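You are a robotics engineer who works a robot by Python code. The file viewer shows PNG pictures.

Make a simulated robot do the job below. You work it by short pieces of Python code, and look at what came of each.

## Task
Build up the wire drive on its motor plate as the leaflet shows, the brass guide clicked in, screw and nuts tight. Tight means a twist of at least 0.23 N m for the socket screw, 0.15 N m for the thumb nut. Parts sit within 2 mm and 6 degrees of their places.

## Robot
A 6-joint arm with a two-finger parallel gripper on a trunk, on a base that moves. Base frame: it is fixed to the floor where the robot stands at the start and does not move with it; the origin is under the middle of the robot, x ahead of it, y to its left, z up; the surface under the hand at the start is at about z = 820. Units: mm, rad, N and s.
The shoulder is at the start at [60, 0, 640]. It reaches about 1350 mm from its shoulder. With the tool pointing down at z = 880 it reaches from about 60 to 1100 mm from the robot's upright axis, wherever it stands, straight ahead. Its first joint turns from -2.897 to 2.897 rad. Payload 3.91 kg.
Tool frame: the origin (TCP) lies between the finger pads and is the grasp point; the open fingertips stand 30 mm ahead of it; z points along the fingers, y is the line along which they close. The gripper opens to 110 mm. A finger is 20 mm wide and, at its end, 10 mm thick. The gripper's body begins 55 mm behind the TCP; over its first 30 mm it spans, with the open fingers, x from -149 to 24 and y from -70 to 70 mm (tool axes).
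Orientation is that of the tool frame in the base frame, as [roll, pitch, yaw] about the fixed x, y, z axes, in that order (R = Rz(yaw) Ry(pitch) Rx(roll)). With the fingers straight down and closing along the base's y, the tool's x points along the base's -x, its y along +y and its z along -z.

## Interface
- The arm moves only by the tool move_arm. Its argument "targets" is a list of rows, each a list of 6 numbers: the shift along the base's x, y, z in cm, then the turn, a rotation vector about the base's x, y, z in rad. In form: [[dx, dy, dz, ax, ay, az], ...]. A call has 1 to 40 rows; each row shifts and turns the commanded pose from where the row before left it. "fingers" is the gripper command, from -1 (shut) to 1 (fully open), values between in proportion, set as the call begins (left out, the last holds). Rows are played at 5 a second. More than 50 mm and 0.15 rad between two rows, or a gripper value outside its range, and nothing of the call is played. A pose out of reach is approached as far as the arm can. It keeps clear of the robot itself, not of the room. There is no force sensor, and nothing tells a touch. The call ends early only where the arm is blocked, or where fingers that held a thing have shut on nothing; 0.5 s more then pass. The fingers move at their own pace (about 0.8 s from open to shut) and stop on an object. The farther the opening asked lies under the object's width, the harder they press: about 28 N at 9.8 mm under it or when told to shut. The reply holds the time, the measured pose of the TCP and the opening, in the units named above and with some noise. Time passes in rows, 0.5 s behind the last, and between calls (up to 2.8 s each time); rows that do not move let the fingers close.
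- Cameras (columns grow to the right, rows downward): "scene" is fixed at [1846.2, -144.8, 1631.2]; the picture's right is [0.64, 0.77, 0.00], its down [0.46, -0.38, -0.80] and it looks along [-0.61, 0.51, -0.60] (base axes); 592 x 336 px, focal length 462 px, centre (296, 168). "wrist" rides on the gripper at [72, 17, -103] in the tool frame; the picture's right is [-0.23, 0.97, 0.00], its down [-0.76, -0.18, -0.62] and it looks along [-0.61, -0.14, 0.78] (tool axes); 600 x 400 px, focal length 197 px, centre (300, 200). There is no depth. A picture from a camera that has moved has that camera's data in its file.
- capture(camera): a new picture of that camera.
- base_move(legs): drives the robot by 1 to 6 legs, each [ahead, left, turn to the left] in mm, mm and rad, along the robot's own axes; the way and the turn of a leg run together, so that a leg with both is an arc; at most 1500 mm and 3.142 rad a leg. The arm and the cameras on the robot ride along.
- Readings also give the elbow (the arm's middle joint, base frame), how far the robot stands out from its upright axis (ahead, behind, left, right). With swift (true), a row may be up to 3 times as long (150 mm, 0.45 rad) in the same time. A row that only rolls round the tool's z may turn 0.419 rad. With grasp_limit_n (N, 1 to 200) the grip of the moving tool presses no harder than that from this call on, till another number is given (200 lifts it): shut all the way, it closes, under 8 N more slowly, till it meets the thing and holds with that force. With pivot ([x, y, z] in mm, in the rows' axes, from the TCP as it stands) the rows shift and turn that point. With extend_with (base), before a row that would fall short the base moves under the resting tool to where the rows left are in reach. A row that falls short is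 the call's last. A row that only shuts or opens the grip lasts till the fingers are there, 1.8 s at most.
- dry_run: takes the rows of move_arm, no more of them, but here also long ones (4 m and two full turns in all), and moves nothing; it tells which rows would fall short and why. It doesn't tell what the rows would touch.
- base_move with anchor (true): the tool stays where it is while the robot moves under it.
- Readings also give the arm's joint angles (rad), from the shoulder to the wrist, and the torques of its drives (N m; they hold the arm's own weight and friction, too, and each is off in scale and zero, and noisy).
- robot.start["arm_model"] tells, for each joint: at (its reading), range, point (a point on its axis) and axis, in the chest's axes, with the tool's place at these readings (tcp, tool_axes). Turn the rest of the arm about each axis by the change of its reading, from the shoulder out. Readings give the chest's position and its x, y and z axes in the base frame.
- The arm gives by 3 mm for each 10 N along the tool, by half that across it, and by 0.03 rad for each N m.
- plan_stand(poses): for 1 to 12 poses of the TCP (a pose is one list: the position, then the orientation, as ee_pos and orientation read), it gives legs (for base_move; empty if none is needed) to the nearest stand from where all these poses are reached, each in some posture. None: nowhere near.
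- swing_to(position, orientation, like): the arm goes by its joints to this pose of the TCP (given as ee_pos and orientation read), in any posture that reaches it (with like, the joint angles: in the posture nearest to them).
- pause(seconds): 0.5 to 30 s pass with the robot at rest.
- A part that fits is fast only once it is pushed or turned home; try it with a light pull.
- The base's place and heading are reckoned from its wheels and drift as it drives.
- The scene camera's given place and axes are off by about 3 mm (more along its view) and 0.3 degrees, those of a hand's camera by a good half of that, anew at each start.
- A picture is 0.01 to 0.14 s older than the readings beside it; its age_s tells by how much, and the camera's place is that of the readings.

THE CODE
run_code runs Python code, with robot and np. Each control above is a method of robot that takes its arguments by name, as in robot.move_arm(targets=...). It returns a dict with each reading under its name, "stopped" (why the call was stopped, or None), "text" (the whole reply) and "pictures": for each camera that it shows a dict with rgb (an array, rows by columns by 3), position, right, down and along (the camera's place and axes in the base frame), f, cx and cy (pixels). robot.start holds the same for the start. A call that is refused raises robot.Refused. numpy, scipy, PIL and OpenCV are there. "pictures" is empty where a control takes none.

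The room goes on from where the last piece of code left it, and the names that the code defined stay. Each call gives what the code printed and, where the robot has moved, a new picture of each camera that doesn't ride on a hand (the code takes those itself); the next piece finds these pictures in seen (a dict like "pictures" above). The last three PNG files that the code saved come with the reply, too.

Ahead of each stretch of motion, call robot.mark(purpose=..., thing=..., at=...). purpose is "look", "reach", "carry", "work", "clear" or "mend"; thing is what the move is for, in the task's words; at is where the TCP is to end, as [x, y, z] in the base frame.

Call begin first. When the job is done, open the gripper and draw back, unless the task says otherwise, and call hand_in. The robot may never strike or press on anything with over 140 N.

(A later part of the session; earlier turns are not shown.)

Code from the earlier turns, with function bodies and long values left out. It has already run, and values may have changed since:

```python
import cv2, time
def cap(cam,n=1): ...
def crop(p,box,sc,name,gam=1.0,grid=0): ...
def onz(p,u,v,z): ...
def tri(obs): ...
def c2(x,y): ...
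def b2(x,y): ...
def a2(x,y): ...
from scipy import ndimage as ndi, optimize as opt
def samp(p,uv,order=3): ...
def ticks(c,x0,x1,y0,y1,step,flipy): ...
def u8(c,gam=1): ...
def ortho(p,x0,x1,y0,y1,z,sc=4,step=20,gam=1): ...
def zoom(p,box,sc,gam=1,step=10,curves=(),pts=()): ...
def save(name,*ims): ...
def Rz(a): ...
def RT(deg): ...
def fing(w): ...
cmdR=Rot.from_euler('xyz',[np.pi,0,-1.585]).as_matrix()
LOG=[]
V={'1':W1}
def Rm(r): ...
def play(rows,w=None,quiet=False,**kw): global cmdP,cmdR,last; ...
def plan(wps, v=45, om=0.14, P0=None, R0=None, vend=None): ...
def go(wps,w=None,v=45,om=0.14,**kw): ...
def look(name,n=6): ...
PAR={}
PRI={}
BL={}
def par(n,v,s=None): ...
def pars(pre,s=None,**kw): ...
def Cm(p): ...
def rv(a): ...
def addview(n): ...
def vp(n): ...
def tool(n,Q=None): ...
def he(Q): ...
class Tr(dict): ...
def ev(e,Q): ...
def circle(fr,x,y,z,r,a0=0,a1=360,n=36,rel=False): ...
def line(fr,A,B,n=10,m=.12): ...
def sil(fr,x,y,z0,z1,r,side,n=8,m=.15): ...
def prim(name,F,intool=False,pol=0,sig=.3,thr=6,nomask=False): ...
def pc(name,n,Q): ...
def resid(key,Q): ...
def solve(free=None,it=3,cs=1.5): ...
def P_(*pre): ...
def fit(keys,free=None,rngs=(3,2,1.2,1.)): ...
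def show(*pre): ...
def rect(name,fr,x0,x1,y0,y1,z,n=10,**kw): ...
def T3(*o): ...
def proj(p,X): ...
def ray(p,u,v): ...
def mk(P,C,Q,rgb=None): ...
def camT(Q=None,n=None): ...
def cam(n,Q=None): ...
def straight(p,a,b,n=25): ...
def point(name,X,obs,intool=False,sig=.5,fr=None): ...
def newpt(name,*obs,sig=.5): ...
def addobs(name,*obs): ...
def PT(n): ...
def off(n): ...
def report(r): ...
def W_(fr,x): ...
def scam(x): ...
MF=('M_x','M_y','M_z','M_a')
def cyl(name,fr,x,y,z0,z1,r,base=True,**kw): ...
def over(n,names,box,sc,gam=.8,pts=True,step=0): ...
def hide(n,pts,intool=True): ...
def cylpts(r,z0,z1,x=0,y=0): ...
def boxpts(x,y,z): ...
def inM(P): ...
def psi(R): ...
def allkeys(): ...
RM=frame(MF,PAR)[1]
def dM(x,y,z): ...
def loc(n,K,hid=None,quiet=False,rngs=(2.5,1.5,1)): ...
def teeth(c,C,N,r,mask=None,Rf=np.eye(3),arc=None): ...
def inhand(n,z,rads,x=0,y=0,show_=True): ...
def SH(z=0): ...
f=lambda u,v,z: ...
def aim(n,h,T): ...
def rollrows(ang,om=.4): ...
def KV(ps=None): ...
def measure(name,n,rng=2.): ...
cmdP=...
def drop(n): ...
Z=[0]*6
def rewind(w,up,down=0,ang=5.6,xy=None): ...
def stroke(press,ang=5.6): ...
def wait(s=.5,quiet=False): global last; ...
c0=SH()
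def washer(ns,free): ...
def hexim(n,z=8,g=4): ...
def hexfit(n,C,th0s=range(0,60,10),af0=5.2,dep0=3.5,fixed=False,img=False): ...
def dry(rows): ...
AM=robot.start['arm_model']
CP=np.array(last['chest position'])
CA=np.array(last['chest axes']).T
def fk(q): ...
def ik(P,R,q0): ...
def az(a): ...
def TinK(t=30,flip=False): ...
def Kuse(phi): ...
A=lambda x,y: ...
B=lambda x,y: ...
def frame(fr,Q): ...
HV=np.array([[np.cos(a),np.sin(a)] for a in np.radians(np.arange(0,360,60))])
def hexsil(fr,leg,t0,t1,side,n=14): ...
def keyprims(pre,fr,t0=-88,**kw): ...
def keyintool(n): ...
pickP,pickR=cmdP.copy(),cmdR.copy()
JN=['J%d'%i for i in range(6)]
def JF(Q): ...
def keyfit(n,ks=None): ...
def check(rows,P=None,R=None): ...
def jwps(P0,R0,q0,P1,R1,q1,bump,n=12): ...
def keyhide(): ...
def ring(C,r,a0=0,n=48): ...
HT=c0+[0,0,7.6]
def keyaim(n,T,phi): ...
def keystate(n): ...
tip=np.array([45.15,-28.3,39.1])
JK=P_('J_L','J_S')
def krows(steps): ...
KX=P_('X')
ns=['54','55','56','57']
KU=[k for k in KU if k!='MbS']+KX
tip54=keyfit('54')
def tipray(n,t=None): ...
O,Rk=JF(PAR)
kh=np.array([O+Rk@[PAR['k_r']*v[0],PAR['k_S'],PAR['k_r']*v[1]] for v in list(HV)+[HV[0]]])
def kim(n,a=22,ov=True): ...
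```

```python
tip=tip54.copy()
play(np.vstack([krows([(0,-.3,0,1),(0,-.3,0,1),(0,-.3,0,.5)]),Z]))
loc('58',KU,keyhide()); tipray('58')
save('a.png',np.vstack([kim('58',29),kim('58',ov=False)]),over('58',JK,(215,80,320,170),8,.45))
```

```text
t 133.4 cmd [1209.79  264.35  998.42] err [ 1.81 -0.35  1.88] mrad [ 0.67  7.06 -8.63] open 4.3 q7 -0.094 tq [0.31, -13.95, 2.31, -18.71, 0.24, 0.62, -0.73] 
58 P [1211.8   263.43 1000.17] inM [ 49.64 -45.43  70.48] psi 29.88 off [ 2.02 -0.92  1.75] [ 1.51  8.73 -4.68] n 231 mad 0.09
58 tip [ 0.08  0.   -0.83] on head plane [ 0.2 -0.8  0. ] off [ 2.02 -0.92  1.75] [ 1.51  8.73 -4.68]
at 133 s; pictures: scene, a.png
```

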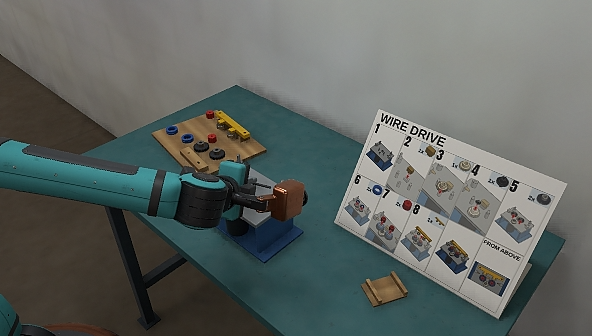

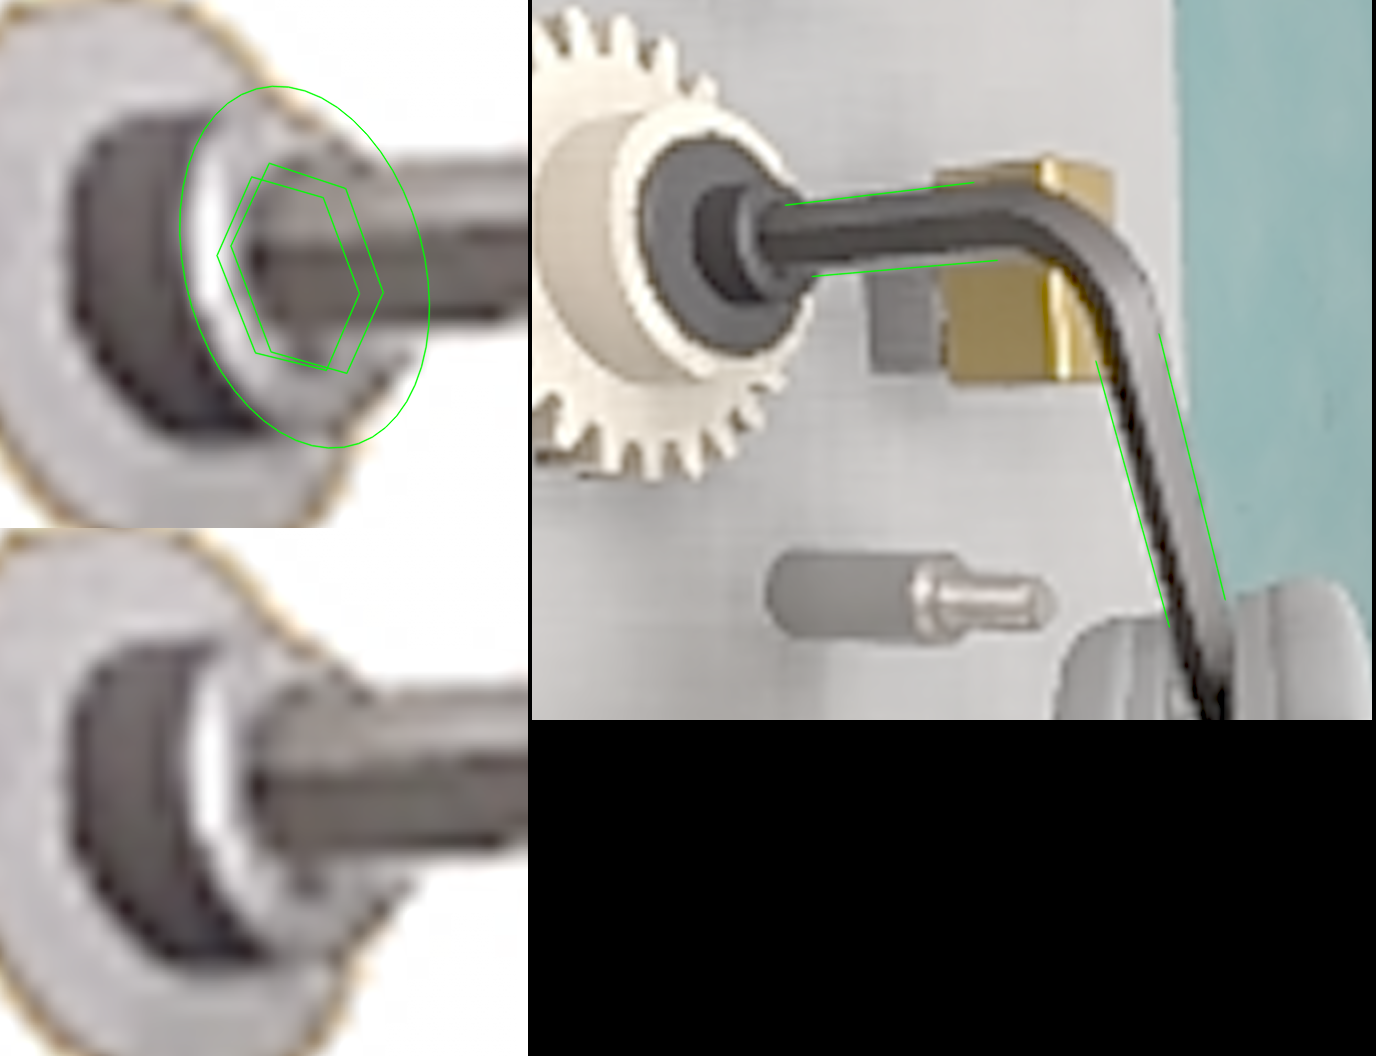

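```python
V['58']['rgb']=cap('wrist',24)['rgb']; V['58'].pop('lin',None)
ct=camT(); ns=['54','55','56','57','58']
prim('Jr',line(JF,(-1.44,10,2.5),(-1.44,30,2.5),12),intool=True,thr=1.5)
prim('Jq',line(JF,(1.44,10,2.5),(1.44,30,2.5),12),intool=True,thr=1.5)
for n in ns:
    s=''
    for k in ('J_La','J_Lb','Jq','Jr'):
        measure(k,n,1.2)
        if (k,n) in BL: r_=resid((k,n),PAR); h=len(r_)//2; s+=' %s %.2f %.2f'%(k,np.median(r_[:h]),np.median(r_[h:])); BL.pop((k,n))
    print(n,s)
ts=np.arange(29,41,.5)
print(ts)
for n in ns:
    u=proj(ct,np.array([[O+Rk@[x,t,2.5] for t in ts] for x in (-.7,0,.7)])); print(n,np.round(samp(V[n],u).mean((0,2))).astype(int))
def raw(n,g=3.5): return cv2.resize(u8(V[n]['rgb'][99:121,222 if n=='54' else 234:256]*g,.7),None,fx=15,fy=15,interpolation=0)
save('a.png',*[raw(n) for n in ns])
```

```text
54  J_La -0.05 -0.09 J_Lb -0.04 0.04 Jq -0.13 -0.20 Jr -0.12 -0.05
55  J_La 0.14 0.05 J_Lb -0.02 0.05 Jq -0.12 -0.13 Jr 0.03 -0.13
56  J_La -0.15 0.24 J_Lb 0.03 0.15 Jq -0.11 -0.12 Jr 0.12 -0.19
57  J_La 0.35 0.27 J_Lb 0.17 0.35 Jq -0.01 0.01 Jr 0.21 -0.30
58  J_La 0.26 0.40 J_Lb 0.31 0.46 Jq 0.12 0.29 Jr 0.35 -0.23
[29.  29.5 30.  30.5 31.  31.5 32.  32.5 33.  33.5 34.  34.5 35.  35.5 36.  36.5 37.  37.5 38.  38.5 39.  39.5 40.  40.5]
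54 [ 16  16  15  14  11   5   9  30  80 127 141 130 124 125 124 124 123 122 126 134 129  98  59  43]
55 [16 16 16 16 16 16 15 16 19 24 34 47 48 34 18 11 11 12 13 13 12 11  9  9]
56 [14 14 14 13 11  8 13 27 42 57 62 46 24 13 12 13 14 14 14 13 11 10 17 32]
57 [15 15 15 15 14 11 13 21 36 54 63 52 29 13  9 11 12 13 13 12 10  9 11 21]
58 [14 14 14 13 12 12 19 30 48 62 54 29 12  9 10 11 12 12 11 10  7  8 18 36]
at 133 s; pictures: a.png
```

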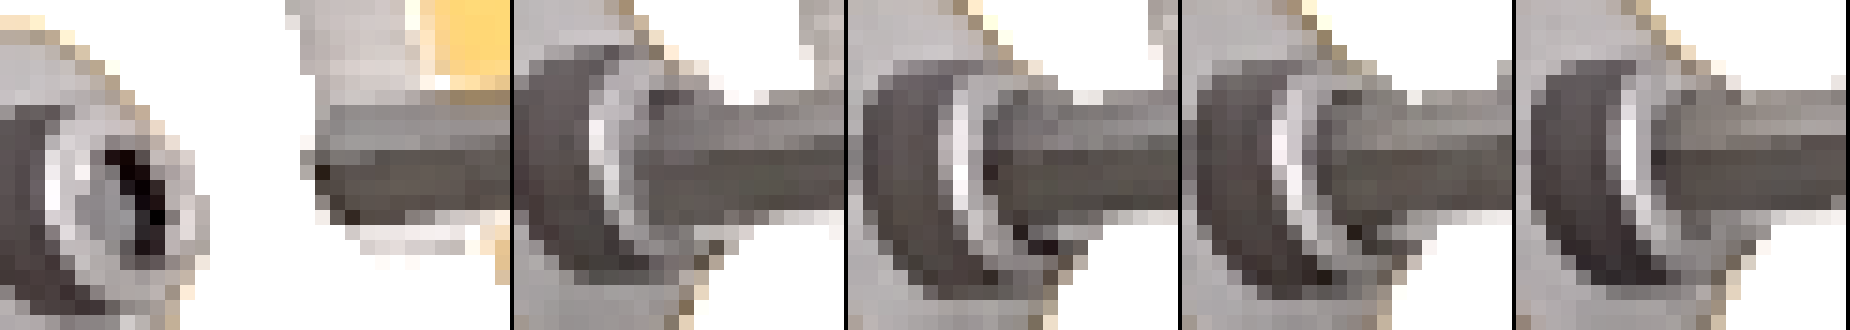

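```python
VN=[58]
def nxt(): VN[0]+=1; return str(VN[0])
def kcheck():
    n=nxt(); loc(n,KU,keyhide(),quiet=True); tipray(n); P,R=tool(n); s=''
    for k in ('J_La','J_Lb','Jq','Jr'):
        measure(k,n,2.)
        if (k,n) in BL: r_=resid((k,n),PAR); h=len(r_)//2; s+=' %s %.2f %.2f'%(k,np.median(r_[:h]),np.median(r_[h:])); BL.pop((k,n))
    print('   az %.1f'%psi(R),s); return n,inM(P+R@tip)[2]-PAR['s_h1'],off(n)[1][2]
ims=[]
for st in ([(0,.3,0,-1.5),(0,.2,0,-2),(0,0,0,-2),(0,-.1,0,-1.5)],[(.2,0,0,-1.5),(-.2,.2,0,-1.5),(-.2,-.2,0,-1.5),(.2,0,0,-1.5)],[(.2,0,0,-1.5),(-.2,.2,0,-1.5),(-.2,-.2,0,-1.5),(.2,0,0,-1.5)]):
    play(np.vstack([krows(st),Z])); n,dz,lag=kcheck(); ims.append(raw(n))
    if dz<-1.6 or lag>12: break
save('a.png',*ims,over(n,JK,(215,80,320,170),6,.45))
```

```text
t 134.5 cmd [1210.03  258.74  998.42] err [1.27 0.36 2.08] mrad [-0.74  7.06 -0.46] open 4.3 q7 -0.03 tq [0.55, -11.22, 1.85, -18.95, 0.13, 0.14, -0.81] 
59 tip [ 0.    0.4  -0.87] on head plane [ 0.03 -0.44  0.  ] off [ 1.73 -0.35  1.93] [0.62 4.31 6.42]
   az 23.5  J_La 0.09 0.36 J_Lb 0.19 0.39 Jq -0.02 0.02 Jr 0.11 -0.58
t 135.6 cmd [1209.69  253.6   998.42] err [ 2.61 -1.4  -0.02] mrad [ 3.03  0.7  -4.73] open 4.3 q7 0.038 tq [0.88, -10.9, 1.87, -21.14, 1.01, 0.3, -0.49] 
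60 tip [-0.25  0.82 -1.97] on head plane [-0.41 -1.08  0.  ] off [ 1.26 -0.22  1.01] [2.07 0.25 2.32]
   az 17.3  J_La -0.05 0.05 J_Lb -0.04 0.02 Jq -0.37 -0.36 Jr -0.36 -0.86
at 136 s; pictures: scene, a.png
```

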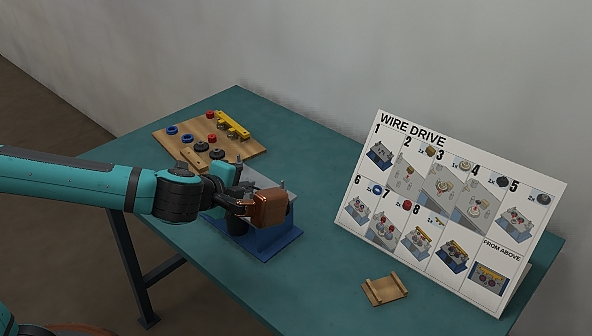

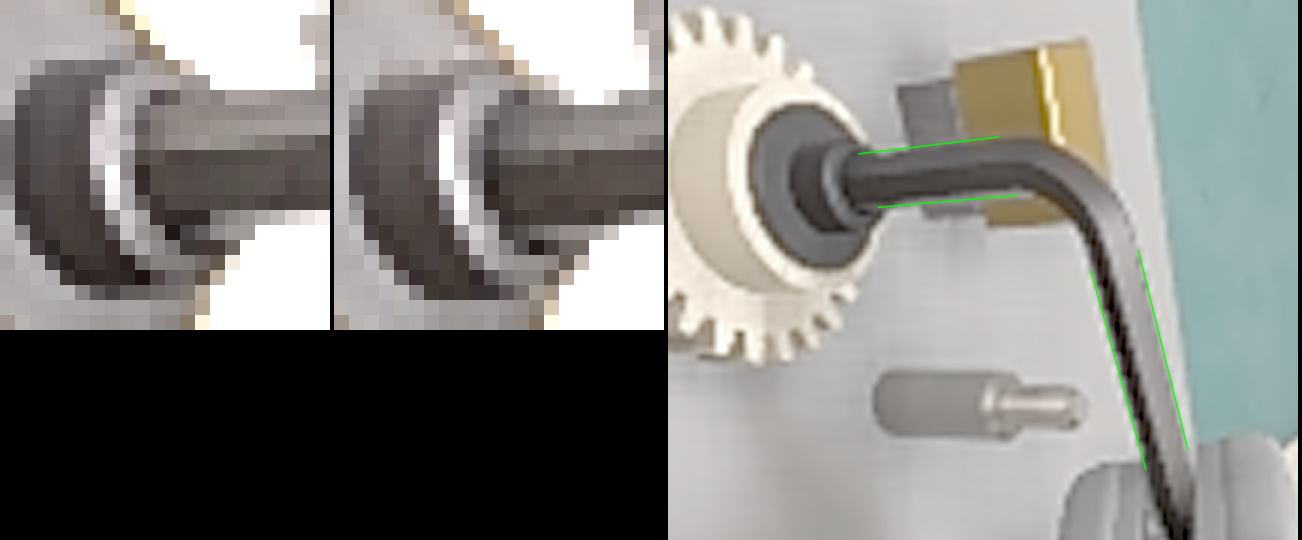

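```python
play(np.vstack([krows([(0,0,-.8,0),(0,0,-1.2,0),(0,0,-1.0,0)]),Z])); n,dz,lag=kcheck()
save('a.png',over(n,JK,(215,80,320,170),8,.45))
```

```text
t 136.5 cmd [1209.69  253.6   995.42] err [ 2.01 -0.1   2.78] mrad [ 5.98  4.73 -6.72] open 4.3 q7 0.035 tq [-0.35, -8.93, 1.81, -17.29, 0.3, 0.89, -0.52] 
61 tip [-0.03  0.68 -3.58] on head plane [-0.33 -2.8   0.  ] off [ 1.61 -0.82  2.2 ] [ 4.99  4.01 -4.87]
   az 16.9  J_La 0.06 0.31 J_Lb 0.08 0.23 Jq -0.16 -0.09 Jr -0.10 -0.69
at 137 s; pictures: scene, a.png
```

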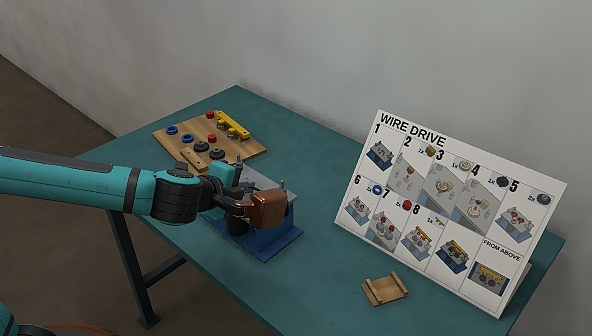

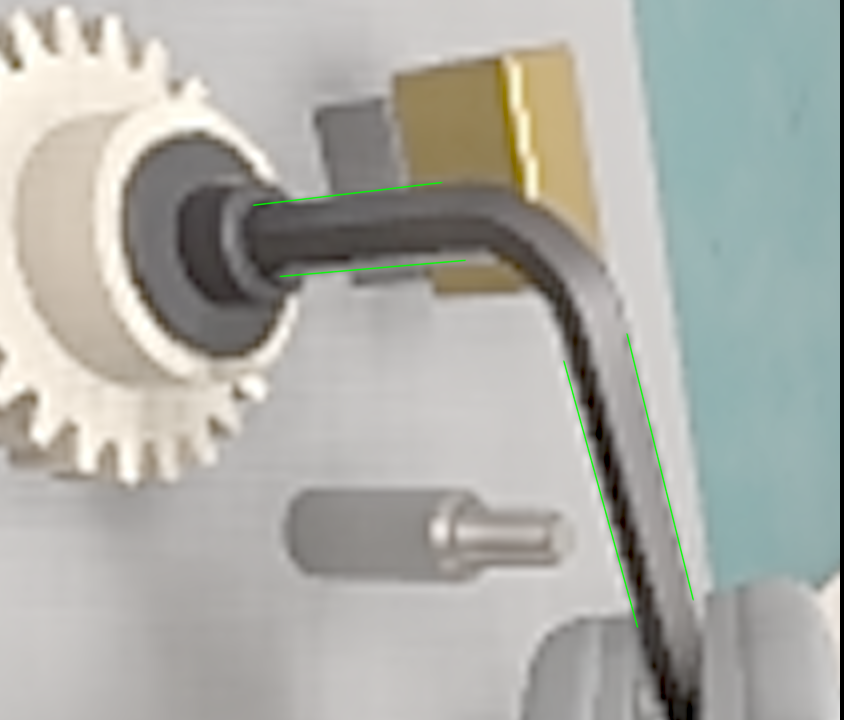

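```python
ims=[]
for i in range(3):
    play(np.vstack([krows([(0,0,0,-1.5),(0,0,0,-2.5),(0,0,0,-2),(0,0,0,-1)]),Z])); n,dz,lag=kcheck(); ims.append(over(n,JK,(215,80,320,170),5.5,.45))
    if dz>-2.6 or lag>9: break
save('a.png',*ims)
```

```text
t 137.8 cmd [1208.63  247.69  995.42] err [ 1.97 -0.89  2.88] mrad [7.48 4.17 1.46] open 4.3 q7 0.124 tq [-0.18, -8.55, 1.07, -18.37, 0.04, 0.32, -0.44] 
62 tip [ 0.17  0.68 -3.54] on head plane [-0.53 -2.72  0.  ] off [ 1.84 -0.58  2.2 ] [7.52 3.65 1.71]
   az 10.2  J_La 0.16 0.31 J_Lb 0.08 0.24 Jq -0.13 -0.00 Jr -1.18 -0.40
t 139.0 cmd [1206.85  241.96  995.42] err [2.65 1.14 1.68] mrad [ 5.32 -3.93 -1.36] open 4.3 q7 0.262 tq [-0.88, -7.11, 0.32, -18.46, 0.63, 0.7, -0.39] 
63 tip [ 0.32  1.89 -3.74] on head plane [-0.86 -1.57  0.  ] off [1.54 0.77 2.35] [ 5.34 -3.81  2.48]
   az 3.3  J_La -0.00 -0.45 J_Lb -0.39 -0.55 Jq -0.87 -0.74 Jr -1.57 -1.65
t 140.2 cmd [1204.38  236.48  995.42] err [1.92 1.52 2.48] mrad [ 8.52 -8.81 -1.32] open 4.3 q7 0.459 tq [0.28, -6.48, 1.2, -18.14, 0.5, 0.92, -0.25] 
64 tip [ 0.82  2.43 -3.93] on head plane [-0.89 -1.05  0.  ] off [1.74 1.19 2.26] [ 7.76 -8.35  1.21]
   az -3.8  J_La -0.24 -0.50 J_Lb -0.70 -0.90 Jq -1.05 -1.00 Jr -1.78 -1.70
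at 140 s; pictures: scene, a.png
```

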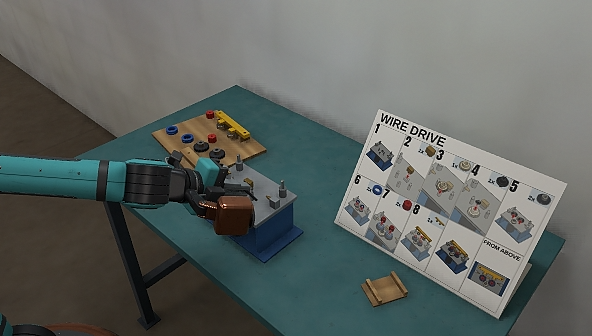

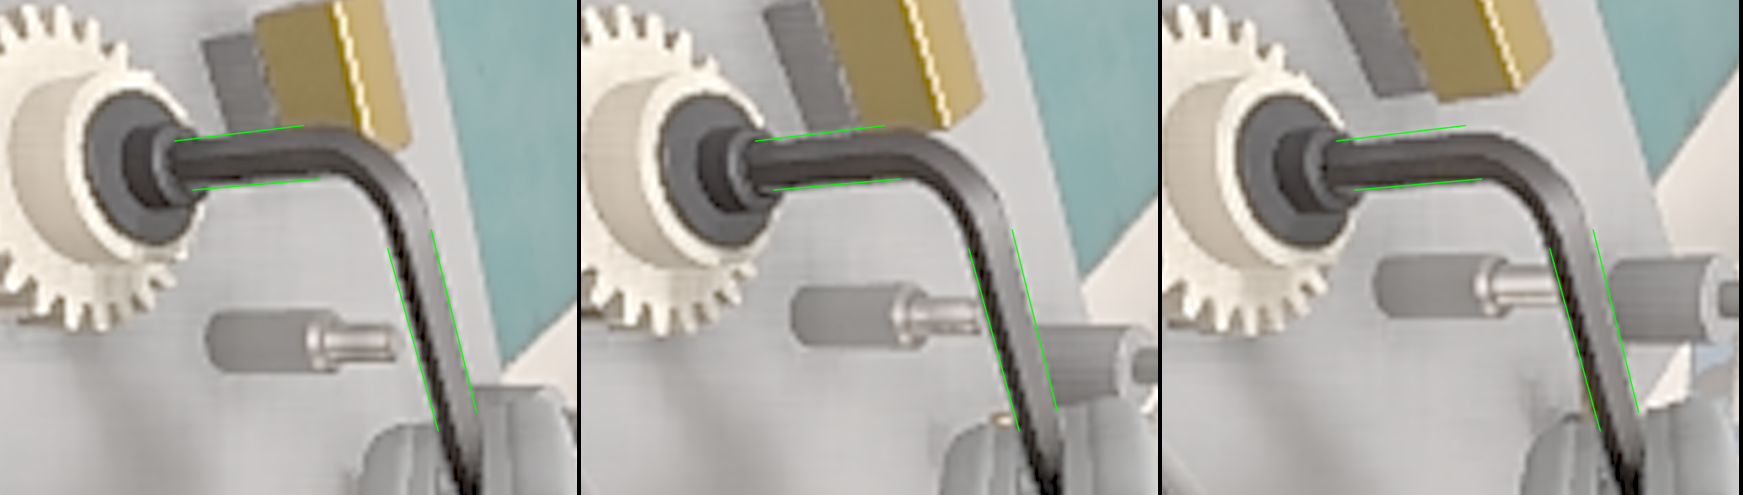

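```python
for k,s in zip(JN,(1.5,.3,2,30,150,10)): PRI[k]=(PAR[k],s)
JS={}
for n in ('61','62','63','64'):
    t_=keyfit(n,JK); P,R=tool(n)
    # add: tip on the screw's axis
    def f(x):
        PAR.update(zip(JN,x)); O_,R_=JF(PAR); T=inM(P+R@(O_+R_@[0,PAR['k_S']-1.5,0]))
        return np.r_[np.concatenate([resid((k,n),PAR)*BL[(k,n)]['w'] for k in JK if (k,n) in BL]),(T[:2]-[0,PAR['m_sy']])/.2,[(PAR[k]-PRI[k][0])/PRI[k][1] for k in JN]]
    x=opt.least_squares(f,[PAR[k] for k in JN],loss='soft_l1',x_scale=[1,1,1,30,30,30]).x; f(x); JS[n]=x; print(n,x); keystate(n)
im=over('64',JK,(215,80,320,200),8,.45)
def jac(q):
    Rr=np.eye(3); t=np.zeros(3); ax=[];pt=[];Rs=[]
    for i in (0,1,3,4,5,6):
        a=Rr@np.array(AM['axis'][i]); o=t+Rr@np.array(AM['point'][i]); Ri=rv(a*(q[i]-AM['at'][i])); Rr=Ri@Rr; t=o+Ri@(t-o); ax.append(CA@a); pt.append(CP+CA@o); Rs.append(CA@Rr)
    return np.array(ax),np.array(pt),Rs
def greg(q):
    ax,pt,Rs=jac(q); Y=np.zeros((6,15+6))
    for j in range(6):
        for l in range(max(j,1),6): Y[j,3*(l-1):3*l]=np.cross([0,0,1],ax[j])@Rs[l]
        Y[j,15+j]=1
    return Y
TS=np.array([.85,1.,.8,.17,.2,.07])
free=[l[0] for l in LOG if (l[0]['opening']>13 or l[0]['clock'] in (16.5,17.6,49.8,50.7,52.1,53.1,121.1,122.4,123.1,129.2,130.4,135.6))]
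def gfit(free):
    Y=np.vstack([greg(l['joint angles'])/TS[:,None] for l in free]); y=np.concatenate([np.delete(l['joint torques'],2)/TS for l in free])
    w=np.linalg.solve(Y.T@Y+1e-4*np.eye(21),Y.T@y); print('resid',(Y@w-y).reshape(-1,6).std(0)*TS); return w
GW=gfit(free)
def wrench(ls,C):
    q=ls[-1]['joint angles']; ax,pt,_=jac(q); J=np.hstack([np.cross(ax,(C-pt)/1e3),ax]); dt=np.mean([np.delete(l['joint torques'],2) for l in ls],0)-greg(q)@GW
    Jw=J/(TS[:,None]/np.sqrt(len(ls))); H=Jw.T@Jw+np.diag([1/20**2]*3+[1/.2**2]*2+[1/3**2]); w=np.linalg.solve(H,Jw.T@(dt/TS*np.sqrt(len(ls)))); print(ls[-1]['clock'],'dt',dt,'wrench',w,'+-',np.sqrt(np.diag(np.linalg.inv(H))))
for l in LOG[-6:]: wrench([l[0]],HT)
save('a.png',im)
```

```text
key in hand [ -0.15   0.13   1.42 -35.73 -38.11   5.58] +- [ 0.27  0.17  1.16 24.1  19.58  5.02] tip [ 44.16 -27.82  43.29]
61 [ 0.3   0.37 -0.04 14.98  8.7   9.58]
 tip-head (M) [-0.22  0.07 -3.19] nominal tip [-0.03  0.68 -3.48] key az 197.2 hand az 196.9 leg dir [-0.   -0.01 -1.  ]
 key in hand [ 0.16  0.41 -0.66  2.83  5.99 11.15] +- [ 0.25  0.17  1.06 22.8  18.74  4.91] tip [ 45.39 -27.97  38.14]
62 [ 0.18  0.42 -0.75  3.63  6.49 11.28]
 tip-head (M) [ 0.02  0.   -2.74] nominal tip [ 0.17  0.68 -3.44] key az 190.4 hand az 190.2 leg dir [-0.01  0.   -1.  ]
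 key in hand [ 0.04  0.4  -0.06 -0.17 50.35 -0.26] +- [ 0.28  0.18  1.05 23.93 21.28  4.96] tip [ 45.61 -28.45  36.82]
63 [ 0.05  0.43 -0.1  -2.43 49.5  -0.99]
 tip-head (M) [-0.15  0.05 -2.79] nominal tip [ 0.32  1.89 -3.64] key az 185.9 hand az 183.3 leg dir [-0.01  0.01 -1.  ]
 key in hand [  0.     0.38  -0.59 -17.47  50.83  -1.  ] +- [ 0.28  0.18  1.1  24.74 22.85  5.31] tip [ 45.57 -28.23  36.76]
64 [  0.11   0.42  -1.07 -16.02  54.42   0.3 ]
 tip-head (M) [-0.19  0.13 -2.36] nominal tip [ 0.82  2.43 -3.83] key az 179.1 hand az 176.2 leg dir [-0.01  0.03 -1.  ]
resid [0.76 0.71 0.63 0.11 0.14 0.07]
134.5 dt [-0.06  1.76  2.45 -1.03  0.14 -0.32] wrench [ 0.38 -1.13 -4.   -0.02 -0.02  0.24] +- [1.33 1.55 1.01 0.18 0.17 0.28]
135.6 dt [ 0.26  0.03  0.34 -0.05  0.37 -0.  ] wrench [-0.25 -1.14  0.04 -0.    0.07  0.12] +- [1.32 1.64 1.02 0.18 0.17 0.28]
136.5 dt [-0.97  2.    4.19 -0.76  0.95 -0.03] wrench [-3.32 -1.91 -5.01 -0.    0.1  -0.03] +- [1.33 1.65 1.01 0.18 0.17 0.28]
137.8 dt [-0.81  0.51  3.18 -0.91  0.46  0.05] wrench [-2.35 -3.88 -3.79 -0.07 -0.06 -0.49] +- [1.32 1.75 1.02 0.19 0.17 0.29]
139.0 dt [-1.53  0.09  3.14 -0.17  0.97  0.1 ] wrench [-4.22 -2.21 -2.82  0.03  0.01 -0.32] +- [1.3  1.83 1.02 0.19 0.17 0.3 ]
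140.2 dt [-0.38 -0.87  3.49 -0.13  1.36  0.24] wrench [-4.53 -6.43 -2.26 -0.01  0.1  -0.61] +- [1.31 1.92 1.02 0.19 0.17 0.31]
at 140 s; pictures: a.png
```

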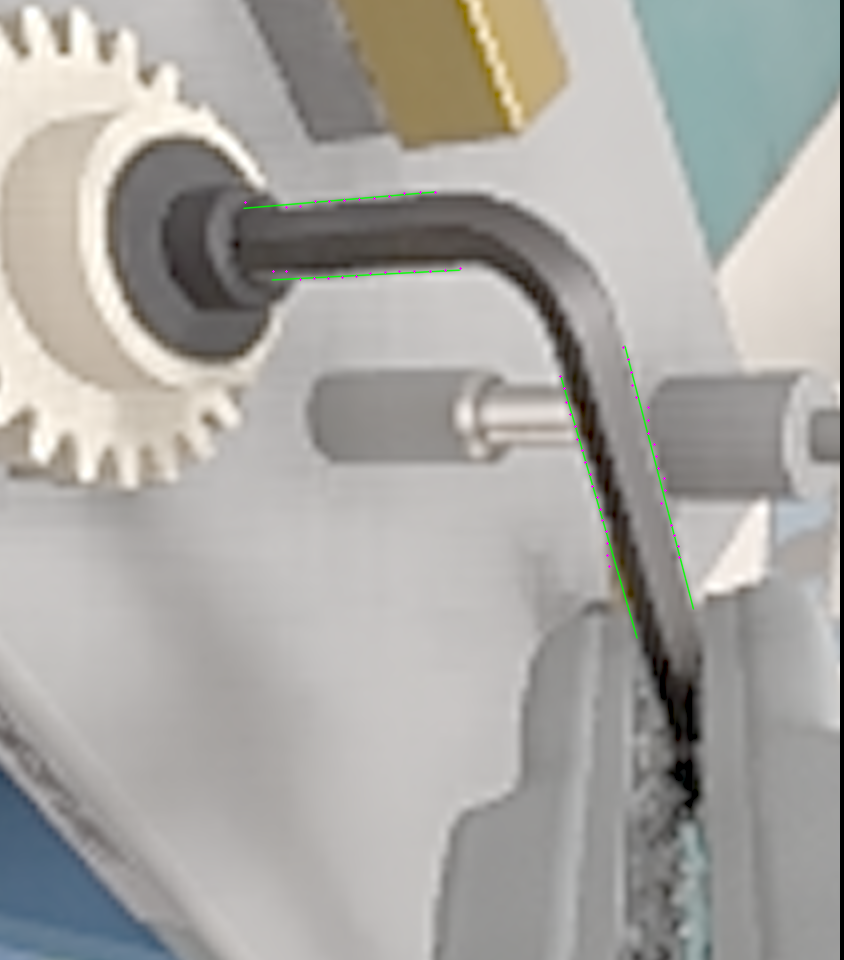

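```python
def kfull():
    n=nxt(); loc(n,KU,keyhide(),quiet=True); keyfit(n,JK); P,R=tool(n)
    def f(x):
        PAR.update(zip(JN,x)); O_,R_=JF(PAR); T=inM(P+R@(O_+R_@[0,PAR['k_S']-1.5,0]))
        return np.r_[np.concatenate([resid((k,n),PAR)*BL[(k,n)]['w'] for k in JK if (k,n) in BL]),(T[:2]-[0,PAR['m_sy']])/.2,[(PAR[k]-PRI[k][0])/PRI[k][1] for k in JN]]
    x=opt.least_squares(f,[PAR[k] for k in JN],loss='soft_l1',x_scale=[1,1,1,30,30,30]).x; f(x); JS[n]=x; print(n,x,'off',*off(n)); keystate(n); wrench([last],HT); return n,x
PRI['J2']=(0,.6)
ims=[]
for i in range(2):
    play(np.vstack([krows([(.5*(i==0),0,-.3*(i==0),-1.2),(0,0,0,-1.6),(0,0,0,-1.6),(0,0,0,-1.)]),Z])); n,x=kfull(); ims.append(over(n,JK,(215,80,320,190),7,.45))
    if x[4]>85 or off(n)[0][1]>2.5: break
save('a.png',*ims)
```

```text
t 141.4 cmd [1202.53  232.54  995.12] err [2.57 0.86 2.98] mrad [ 9.65 -9.87  3.94] open 4.3 q7 0.693 tq [1.18, -5.77, 2.07, -18.52, 0.11, 0.31, -0.27] 
 key in hand [-0.02  0.26  0.06 -4.92 63.19 -1.6 ] +- [ 0.25  0.16  0.54 24.2  22.21  5.02] tip [ 45.69 -28.58  36.49]
65 [ 0.04  0.29  0.05 -0.68 69.25 -1.91] off [1.61 1.54 2.57] [  6.72 -11.08   6.99]
 tip-head (M) [-0.16  0.11 -2.86] nominal tip [ 1.15  2.52 -3.91] key az 174.8 hand az 171.1 leg dir [-0.01  0.01 -1.  ]
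141.4 dt [ 0.5  -1.07  3.11 -0.38  0.92  0.22] wrench [-2.42 -7.56 -2.13 -0.06  0.02 -0.89] +- [1.31 1.92 1.02 0.19 0.18 0.33]
t 142.6 cmd [1199.82  228.78  995.12] err [2.58 0.92 3.08] mrad [  4.56 -10.7    5.16] open 4.3 q7 1.131 tq [0.14, -4.25, 2.79, -16.62, 0.57, 0.89, -0.29] 
 key in hand [-0.09  0.1   0.11  3.98 56.31 -3.35] +- [ 0.23  0.17  0.54 24.18 20.64  5.04] tip [ 45.47 -28.95  36.6 ]
66 [-0.03  0.06  0.1  14.86 60.54 -2.14] off [1.9  1.7  2.67] [ 3.99 -9.01  6.02]
 tip-head (M) [-0.05  0.02 -3.1 ] nominal tip [ 1.37  2.58 -3.76] key az 168.9 hand az 165.7 leg dir [-0.01 -0.01 -1.  ]
142.6 dt [-0.55 -0.21  4.98  0.28  1.71  0.2 ] wrench [-5.   -5.93 -4.03  0.04  0.06 -0.85] +- [1.36 1.81 1.01 0.19 0.18 0.36]
at 143 s; pictures: scene, a.png
```

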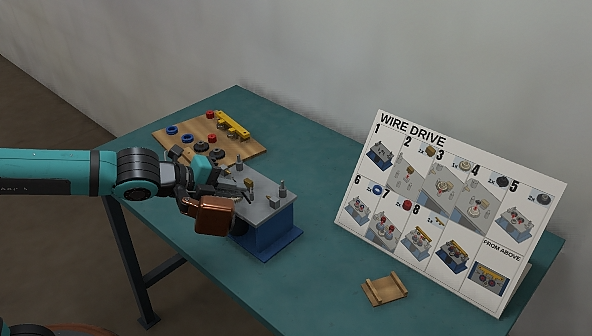

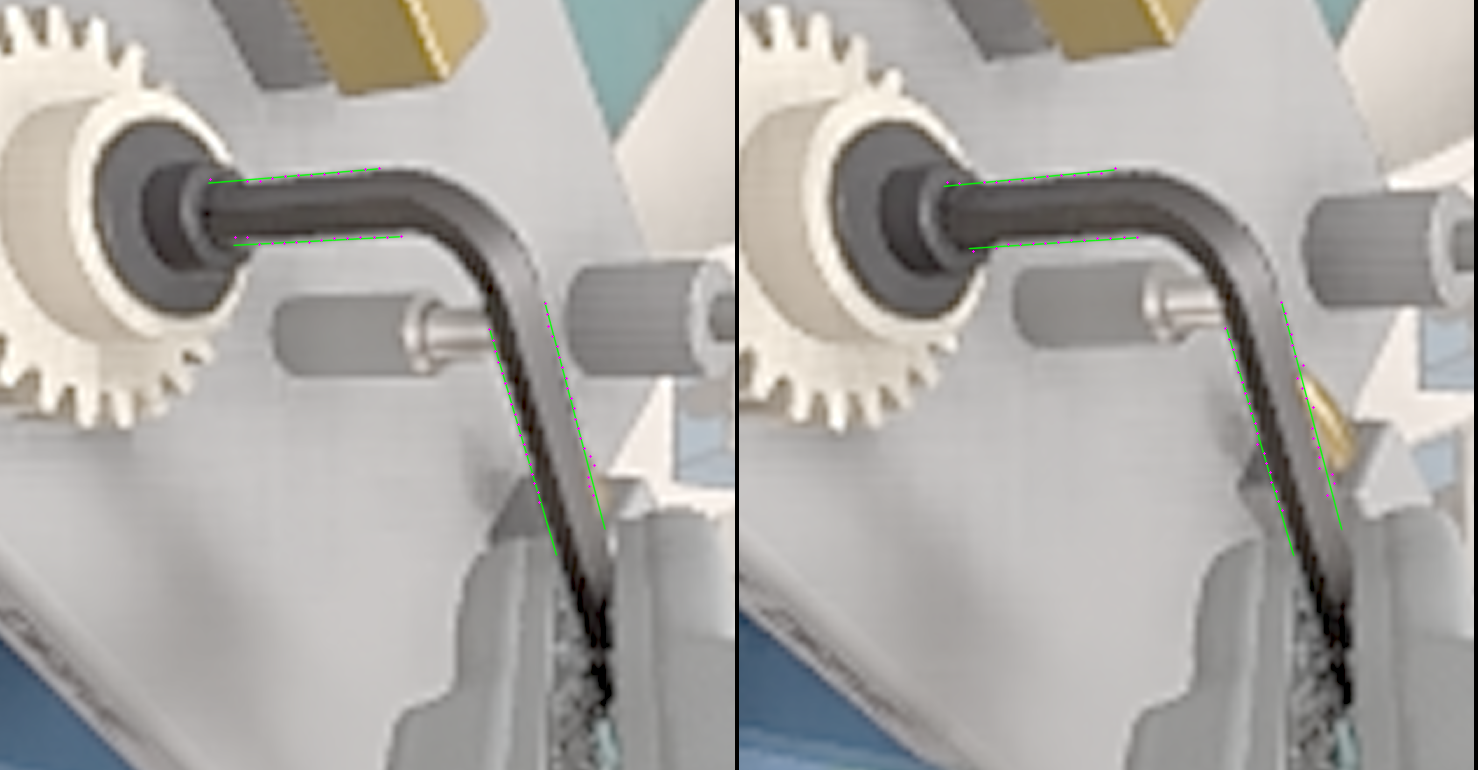

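```python
O,Rk=JF(PAR); tip=O+Rk@[0,PAR['k_S'],0]
robot.mark(purpose='carry',thing='hex key',at=pickP.tolist())
play(np.vstack([krows([(.5,1.2,.5,.7),(.4,1.0,1,.7),(0,0,1.5,0),(0,0,2.5,0),(0,0,4,0),(0,0,6,0),(0,0,4,0)]),Z]))
n=nxt(); loc(n,KU,keyhide()); V[n]['rgb']=cap('wrist',20)['rgb']; tip=keyfit(n); keystate(n); hexfit(n,HT); wrench([last],HT)
hh=teeth(cam(n),c0+[0,0,-10],24,16.8,V[n]['mask']).mean(); print('pinion phase',np.degrees(np.angle(hh))/24,abs(hh))
save('a.png',over(n,P_('J_'),(190,80,320,190),7,.45),hexim(n,7.5,3),hexim('54',7.5,3))
```

```text
t 144.4 cmd [1201.1   232.06 1014.62] err [-1.2   0.44 -6.72] mrad [-25.57  -4.65  14.39] open 7.3 q7 1.068 tq [4.8, -17.7, 1.41, -41.51, 1.08, -6.62, 0.02] 
67 P [1200.23  232.32 1006.88] inM [ 34.25 -74.84  77.19] psi -12.41 off [-0.88  0.26 -7.74] [-25.41  -4.68  14.35] n 251 mad 0.09
 key in hand [   0.87   -0.22   -0.39   13.78 -138.52   -4.84] +- [ 0.21  0.17  0.57 24.99 18.9   5.56] tip [ 42.89 -29.54  44.4 ]
 tip-head (M) [2.27 5.15 0.77] nominal tip [2.27 5.15 0.77] key az 161.1 hand az 167.6 leg dir [ 0.08 -0.06 -1.  ]
67 best [18.07 -0.14 -0.03  5.47  5.32  0.4 ] [(132.9, 18.1), (139.0, 17.2), (144.8, 21.3), (175.8, 36.2), (176.4, 38.2), (176.5, 34.1)]
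144.4 dt [  4.11 -13.52 -19.87   0.74  -5.83   0.51] wrench [10.21  0.47 26.34  0.04 -0.13  0.4 ] +- [1.27 1.72 1.01 0.19 0.18 0.33]
pinion phase 1.8804500257122383 34.11108109891443
at 144 s; pictures: scene, a.png
```

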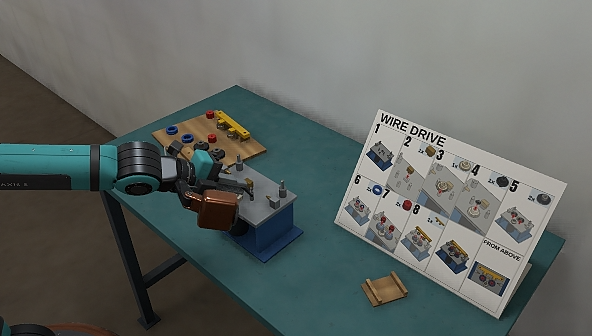

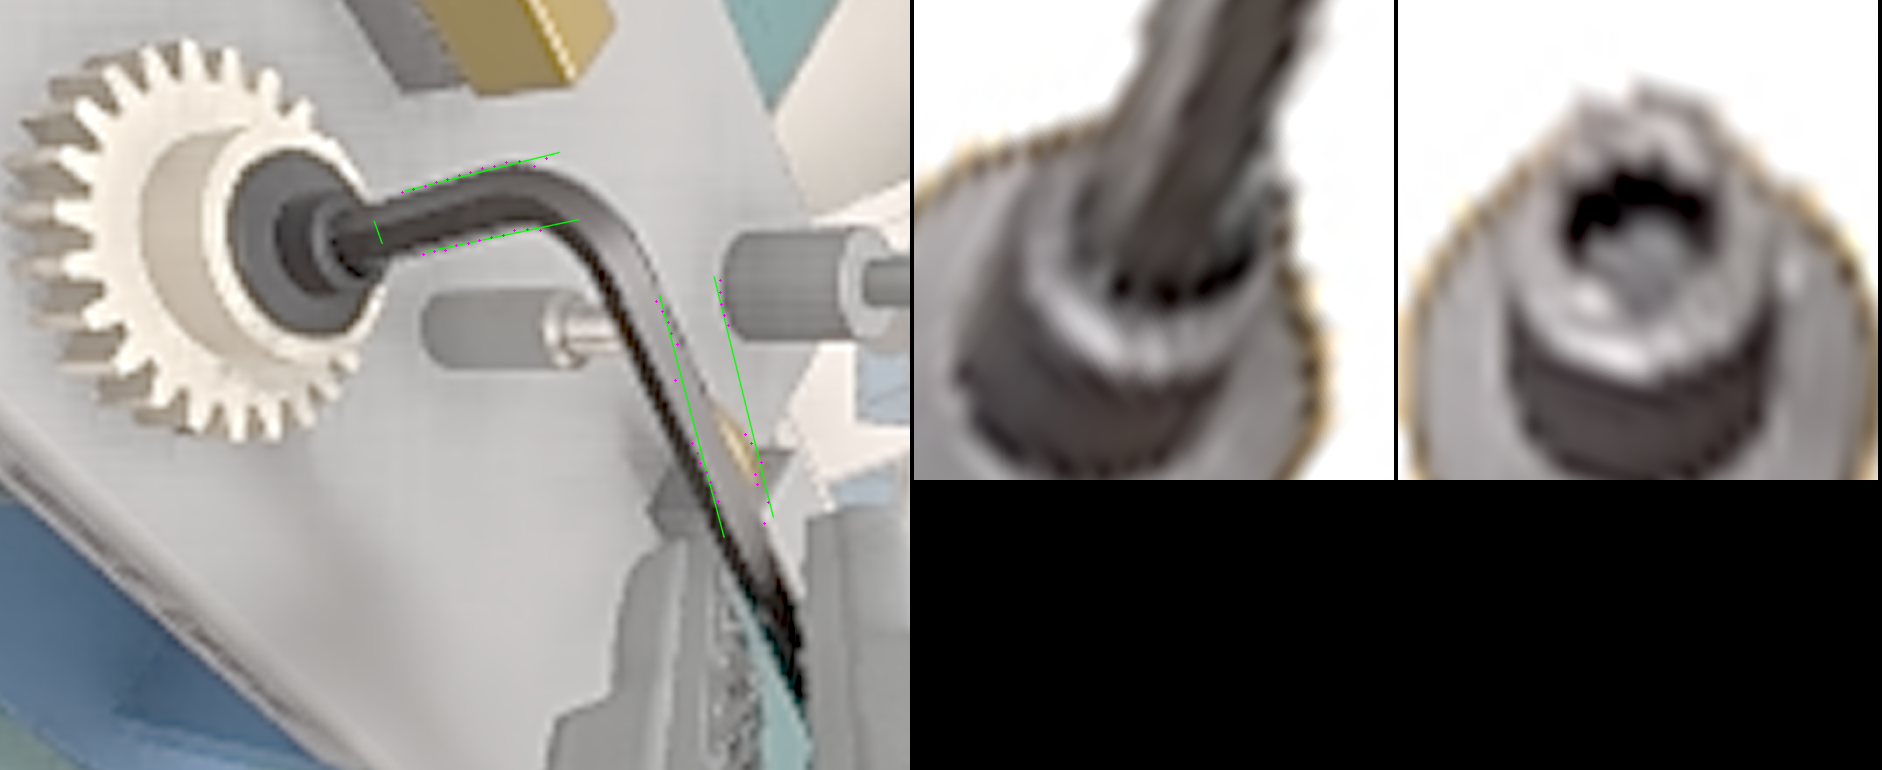

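```python
def keyfit2(n,x0,depth=-3,dsig=.7,rngs=(3,2,1.2,1),axis=True,ks=None):
    P,R=tool(n); x=np.array(x0,float); ks=ks or JK
    for k in list(BL):
        if k[0].startswith('J'): BL.pop(k)
    def f(x):
        PAR.update(zip(JN,x)); O_,R_=JF(PAR); T=inM(P+R@(O_+R_@[0,PAR['k_S']-1.5,0]))
        return np.r_[np.concatenate([resid((k,n),PAR)*BL[(k,n)]['w'] for k in ks if (k,n) in BL]+[[0]]),axis*(T-[0,PAR['m_sy'],PAR['s_h1']+depth+1.5])/[.2,.2,dsig],(x-[x0[0],.3,x0[2],0,x0[4],x0[5]])/[1.5,.4,1.5,60,200,200]]
    for rg in (0,)+tuple(rngs):
        if rg:
            for k in ks: measure(k,n,rg)
        o=opt.least_squares(f,x,loss='soft_l1' if rg else 'linear',x_scale=[1,1,1,30,30,30]); x=o.x; f(x)
    JS[n]=x; print(n,x,'+-',np.sqrt(np.diag(np.linalg.inv(o.jac.T@o.jac))),'off',*off(n)); keystate(n); return x
x=keyfit2('67',[0,0,0,0,-100,-150])
save('a.png',over('67',JK,(210,80,340,235),7,.45))
```

```text
67 [   2.48   -0.01    2.67  -19.84   33.52 -145.21] +- [ 0.19  0.22  1.06 17.46 13.15  5.45] off [-0.88  0.26 -7.74] [-25.41  -4.68  14.35]
 tip-head (M) [ 0.14 -0.02 -1.99] nominal tip [2.27 5.15 0.77] key az 173.6 hand az 167.6 leg dir [ 0.13 -0.02 -0.99]
at 144 s; pictures: a.png
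```

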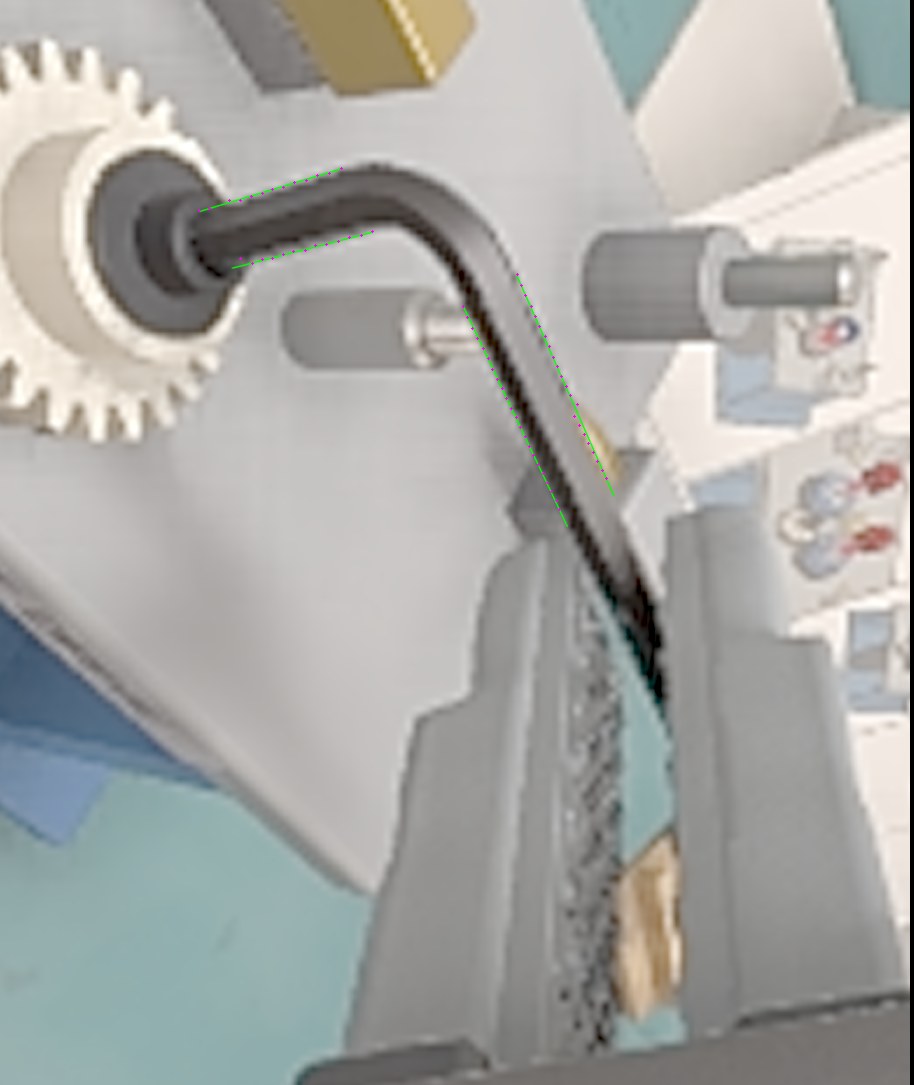

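```python
robot.mark(purpose='mend',thing='hex key',at=(cmdP-[0,0,17]).tolist())
PAR['J5']=0; PAR['J2']=1.5; PAR['J3']=0; O,Rk=JF(PAR); tip=O+Rk@[0,PAR['k_S'],0]; print(tip)
oU=np.array([1.4,-.7,.9]); HT=W_(MF,(0,PAR['m_sy'],PAR['s_h1']))
t=HT+[0,0,-2.6]-cmdR@tip-oU; print(t-cmdP)
play(np.vstack([plan([(t,None)],v=4.5),Z]))
def kfull(x0,**kw):
    PAR.update(zip(JN,x0)); n=nxt(); loc(n,KU,keyhide(),quiet=True); x=keyfit2(n,x0,**kw); wrench([last],HT); return n,x
n,x=kfull([PAR[k] for k in JN])
save('a.png',over(n,JK,(210,80,340,235),7,.45))
```

```text
[ 47.82 -28.85  39.14]
[  1.66  -3.19 -16.06]
t 145.8 cmd [1202.77  228.86  998.56] err [ 1.93 -1.06  2.94] mrad [-0.12 -5.33  3.66] open 4.4 q7 0.997 tq [0.25, -3.75, 1.13, -23.27, 0.63, -0.98, -0.15] 
68 [ 3.07  0.39  2.98  0.75 32.28 -8.2 ] +- [ 0.15  0.18  1.04 17.19 14.34  5.32] off [ 1.35 -1.85  2.61] [-0.26 -4.67  4.57]
 tip-head (M) [ 0.01  0.02 -1.83] nominal tip [-0.15 -1.34 -1.09] key az 169.0 hand az 167.0 leg dir [ 0.01 -0.   -1.  ]
145.8 dt [-0.44  0.1  -1.65  0.27 -0.21  0.34] wrench [-1.15  1.6   1.27 -0.06  0.03 -0.35] +- [1.32 1.83 1.01 0.19 0.18 0.35]
at 146 s; pictures: scene, a.png
```

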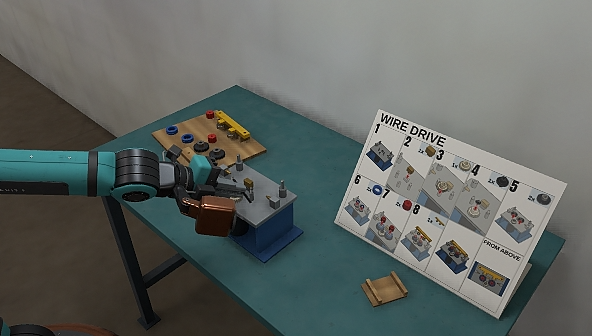

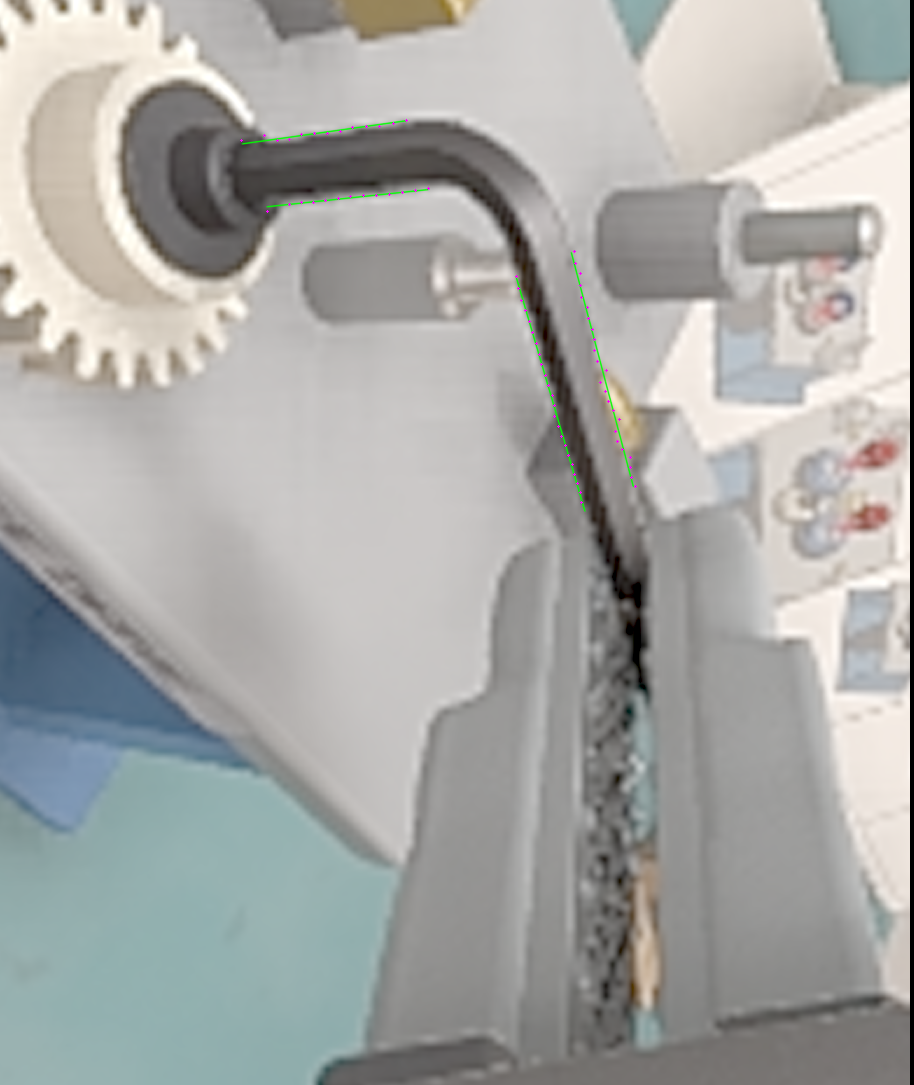

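```python
O,Rk=JF(PAR); tip=O+Rk@[0,PAR['k_S'],0]
play(np.vstack([krows([(0,-.2,0,1),(0,-.2,0,1.5),(0,0,.2,1.5),(0,0,.5,1)]),Z]))
n,x=kfull(x,depth=-2,dsig=1.5)
save('a.png',over(n,JK,(210,80,340,235),6,.45),raw(n))
```

```text
t 147.0 cmd [1205.41  232.23  999.26] err [ 1.29 -0.83  1.44] mrad [-4.62 -4.59 -2.65] open 4.4 q7 0.689 tq [-0.84, -4.25, 0.81, -22.22, 0.85, -0.66, -0.63] 
69 [ 3.12  0.55  2.48  8.04 31.55 -0.27] +- [ 0.14  0.16  0.91 15.68 13.05  5.1 ] off [ 1.33 -1.4   1.68] [-0.87 -4.02 -3.42]
 tip-head (M) [-0.08  0.05 -1.37] nominal tip [ 0.29  0.36 -2.05] key az 173.3 hand az 171.6 leg dir [-0.   -0.01 -1.  ]
147.0 dt [-1.51  0.46 -0.59  0.34 -0.05 -0.14] wrench [-0.84  4.13  0.31  0.07 -0.04  0.51] +- [1.28 1.88 1.01 0.19 0.18 0.33]
at 147 s; pictures: scene, a.png
```

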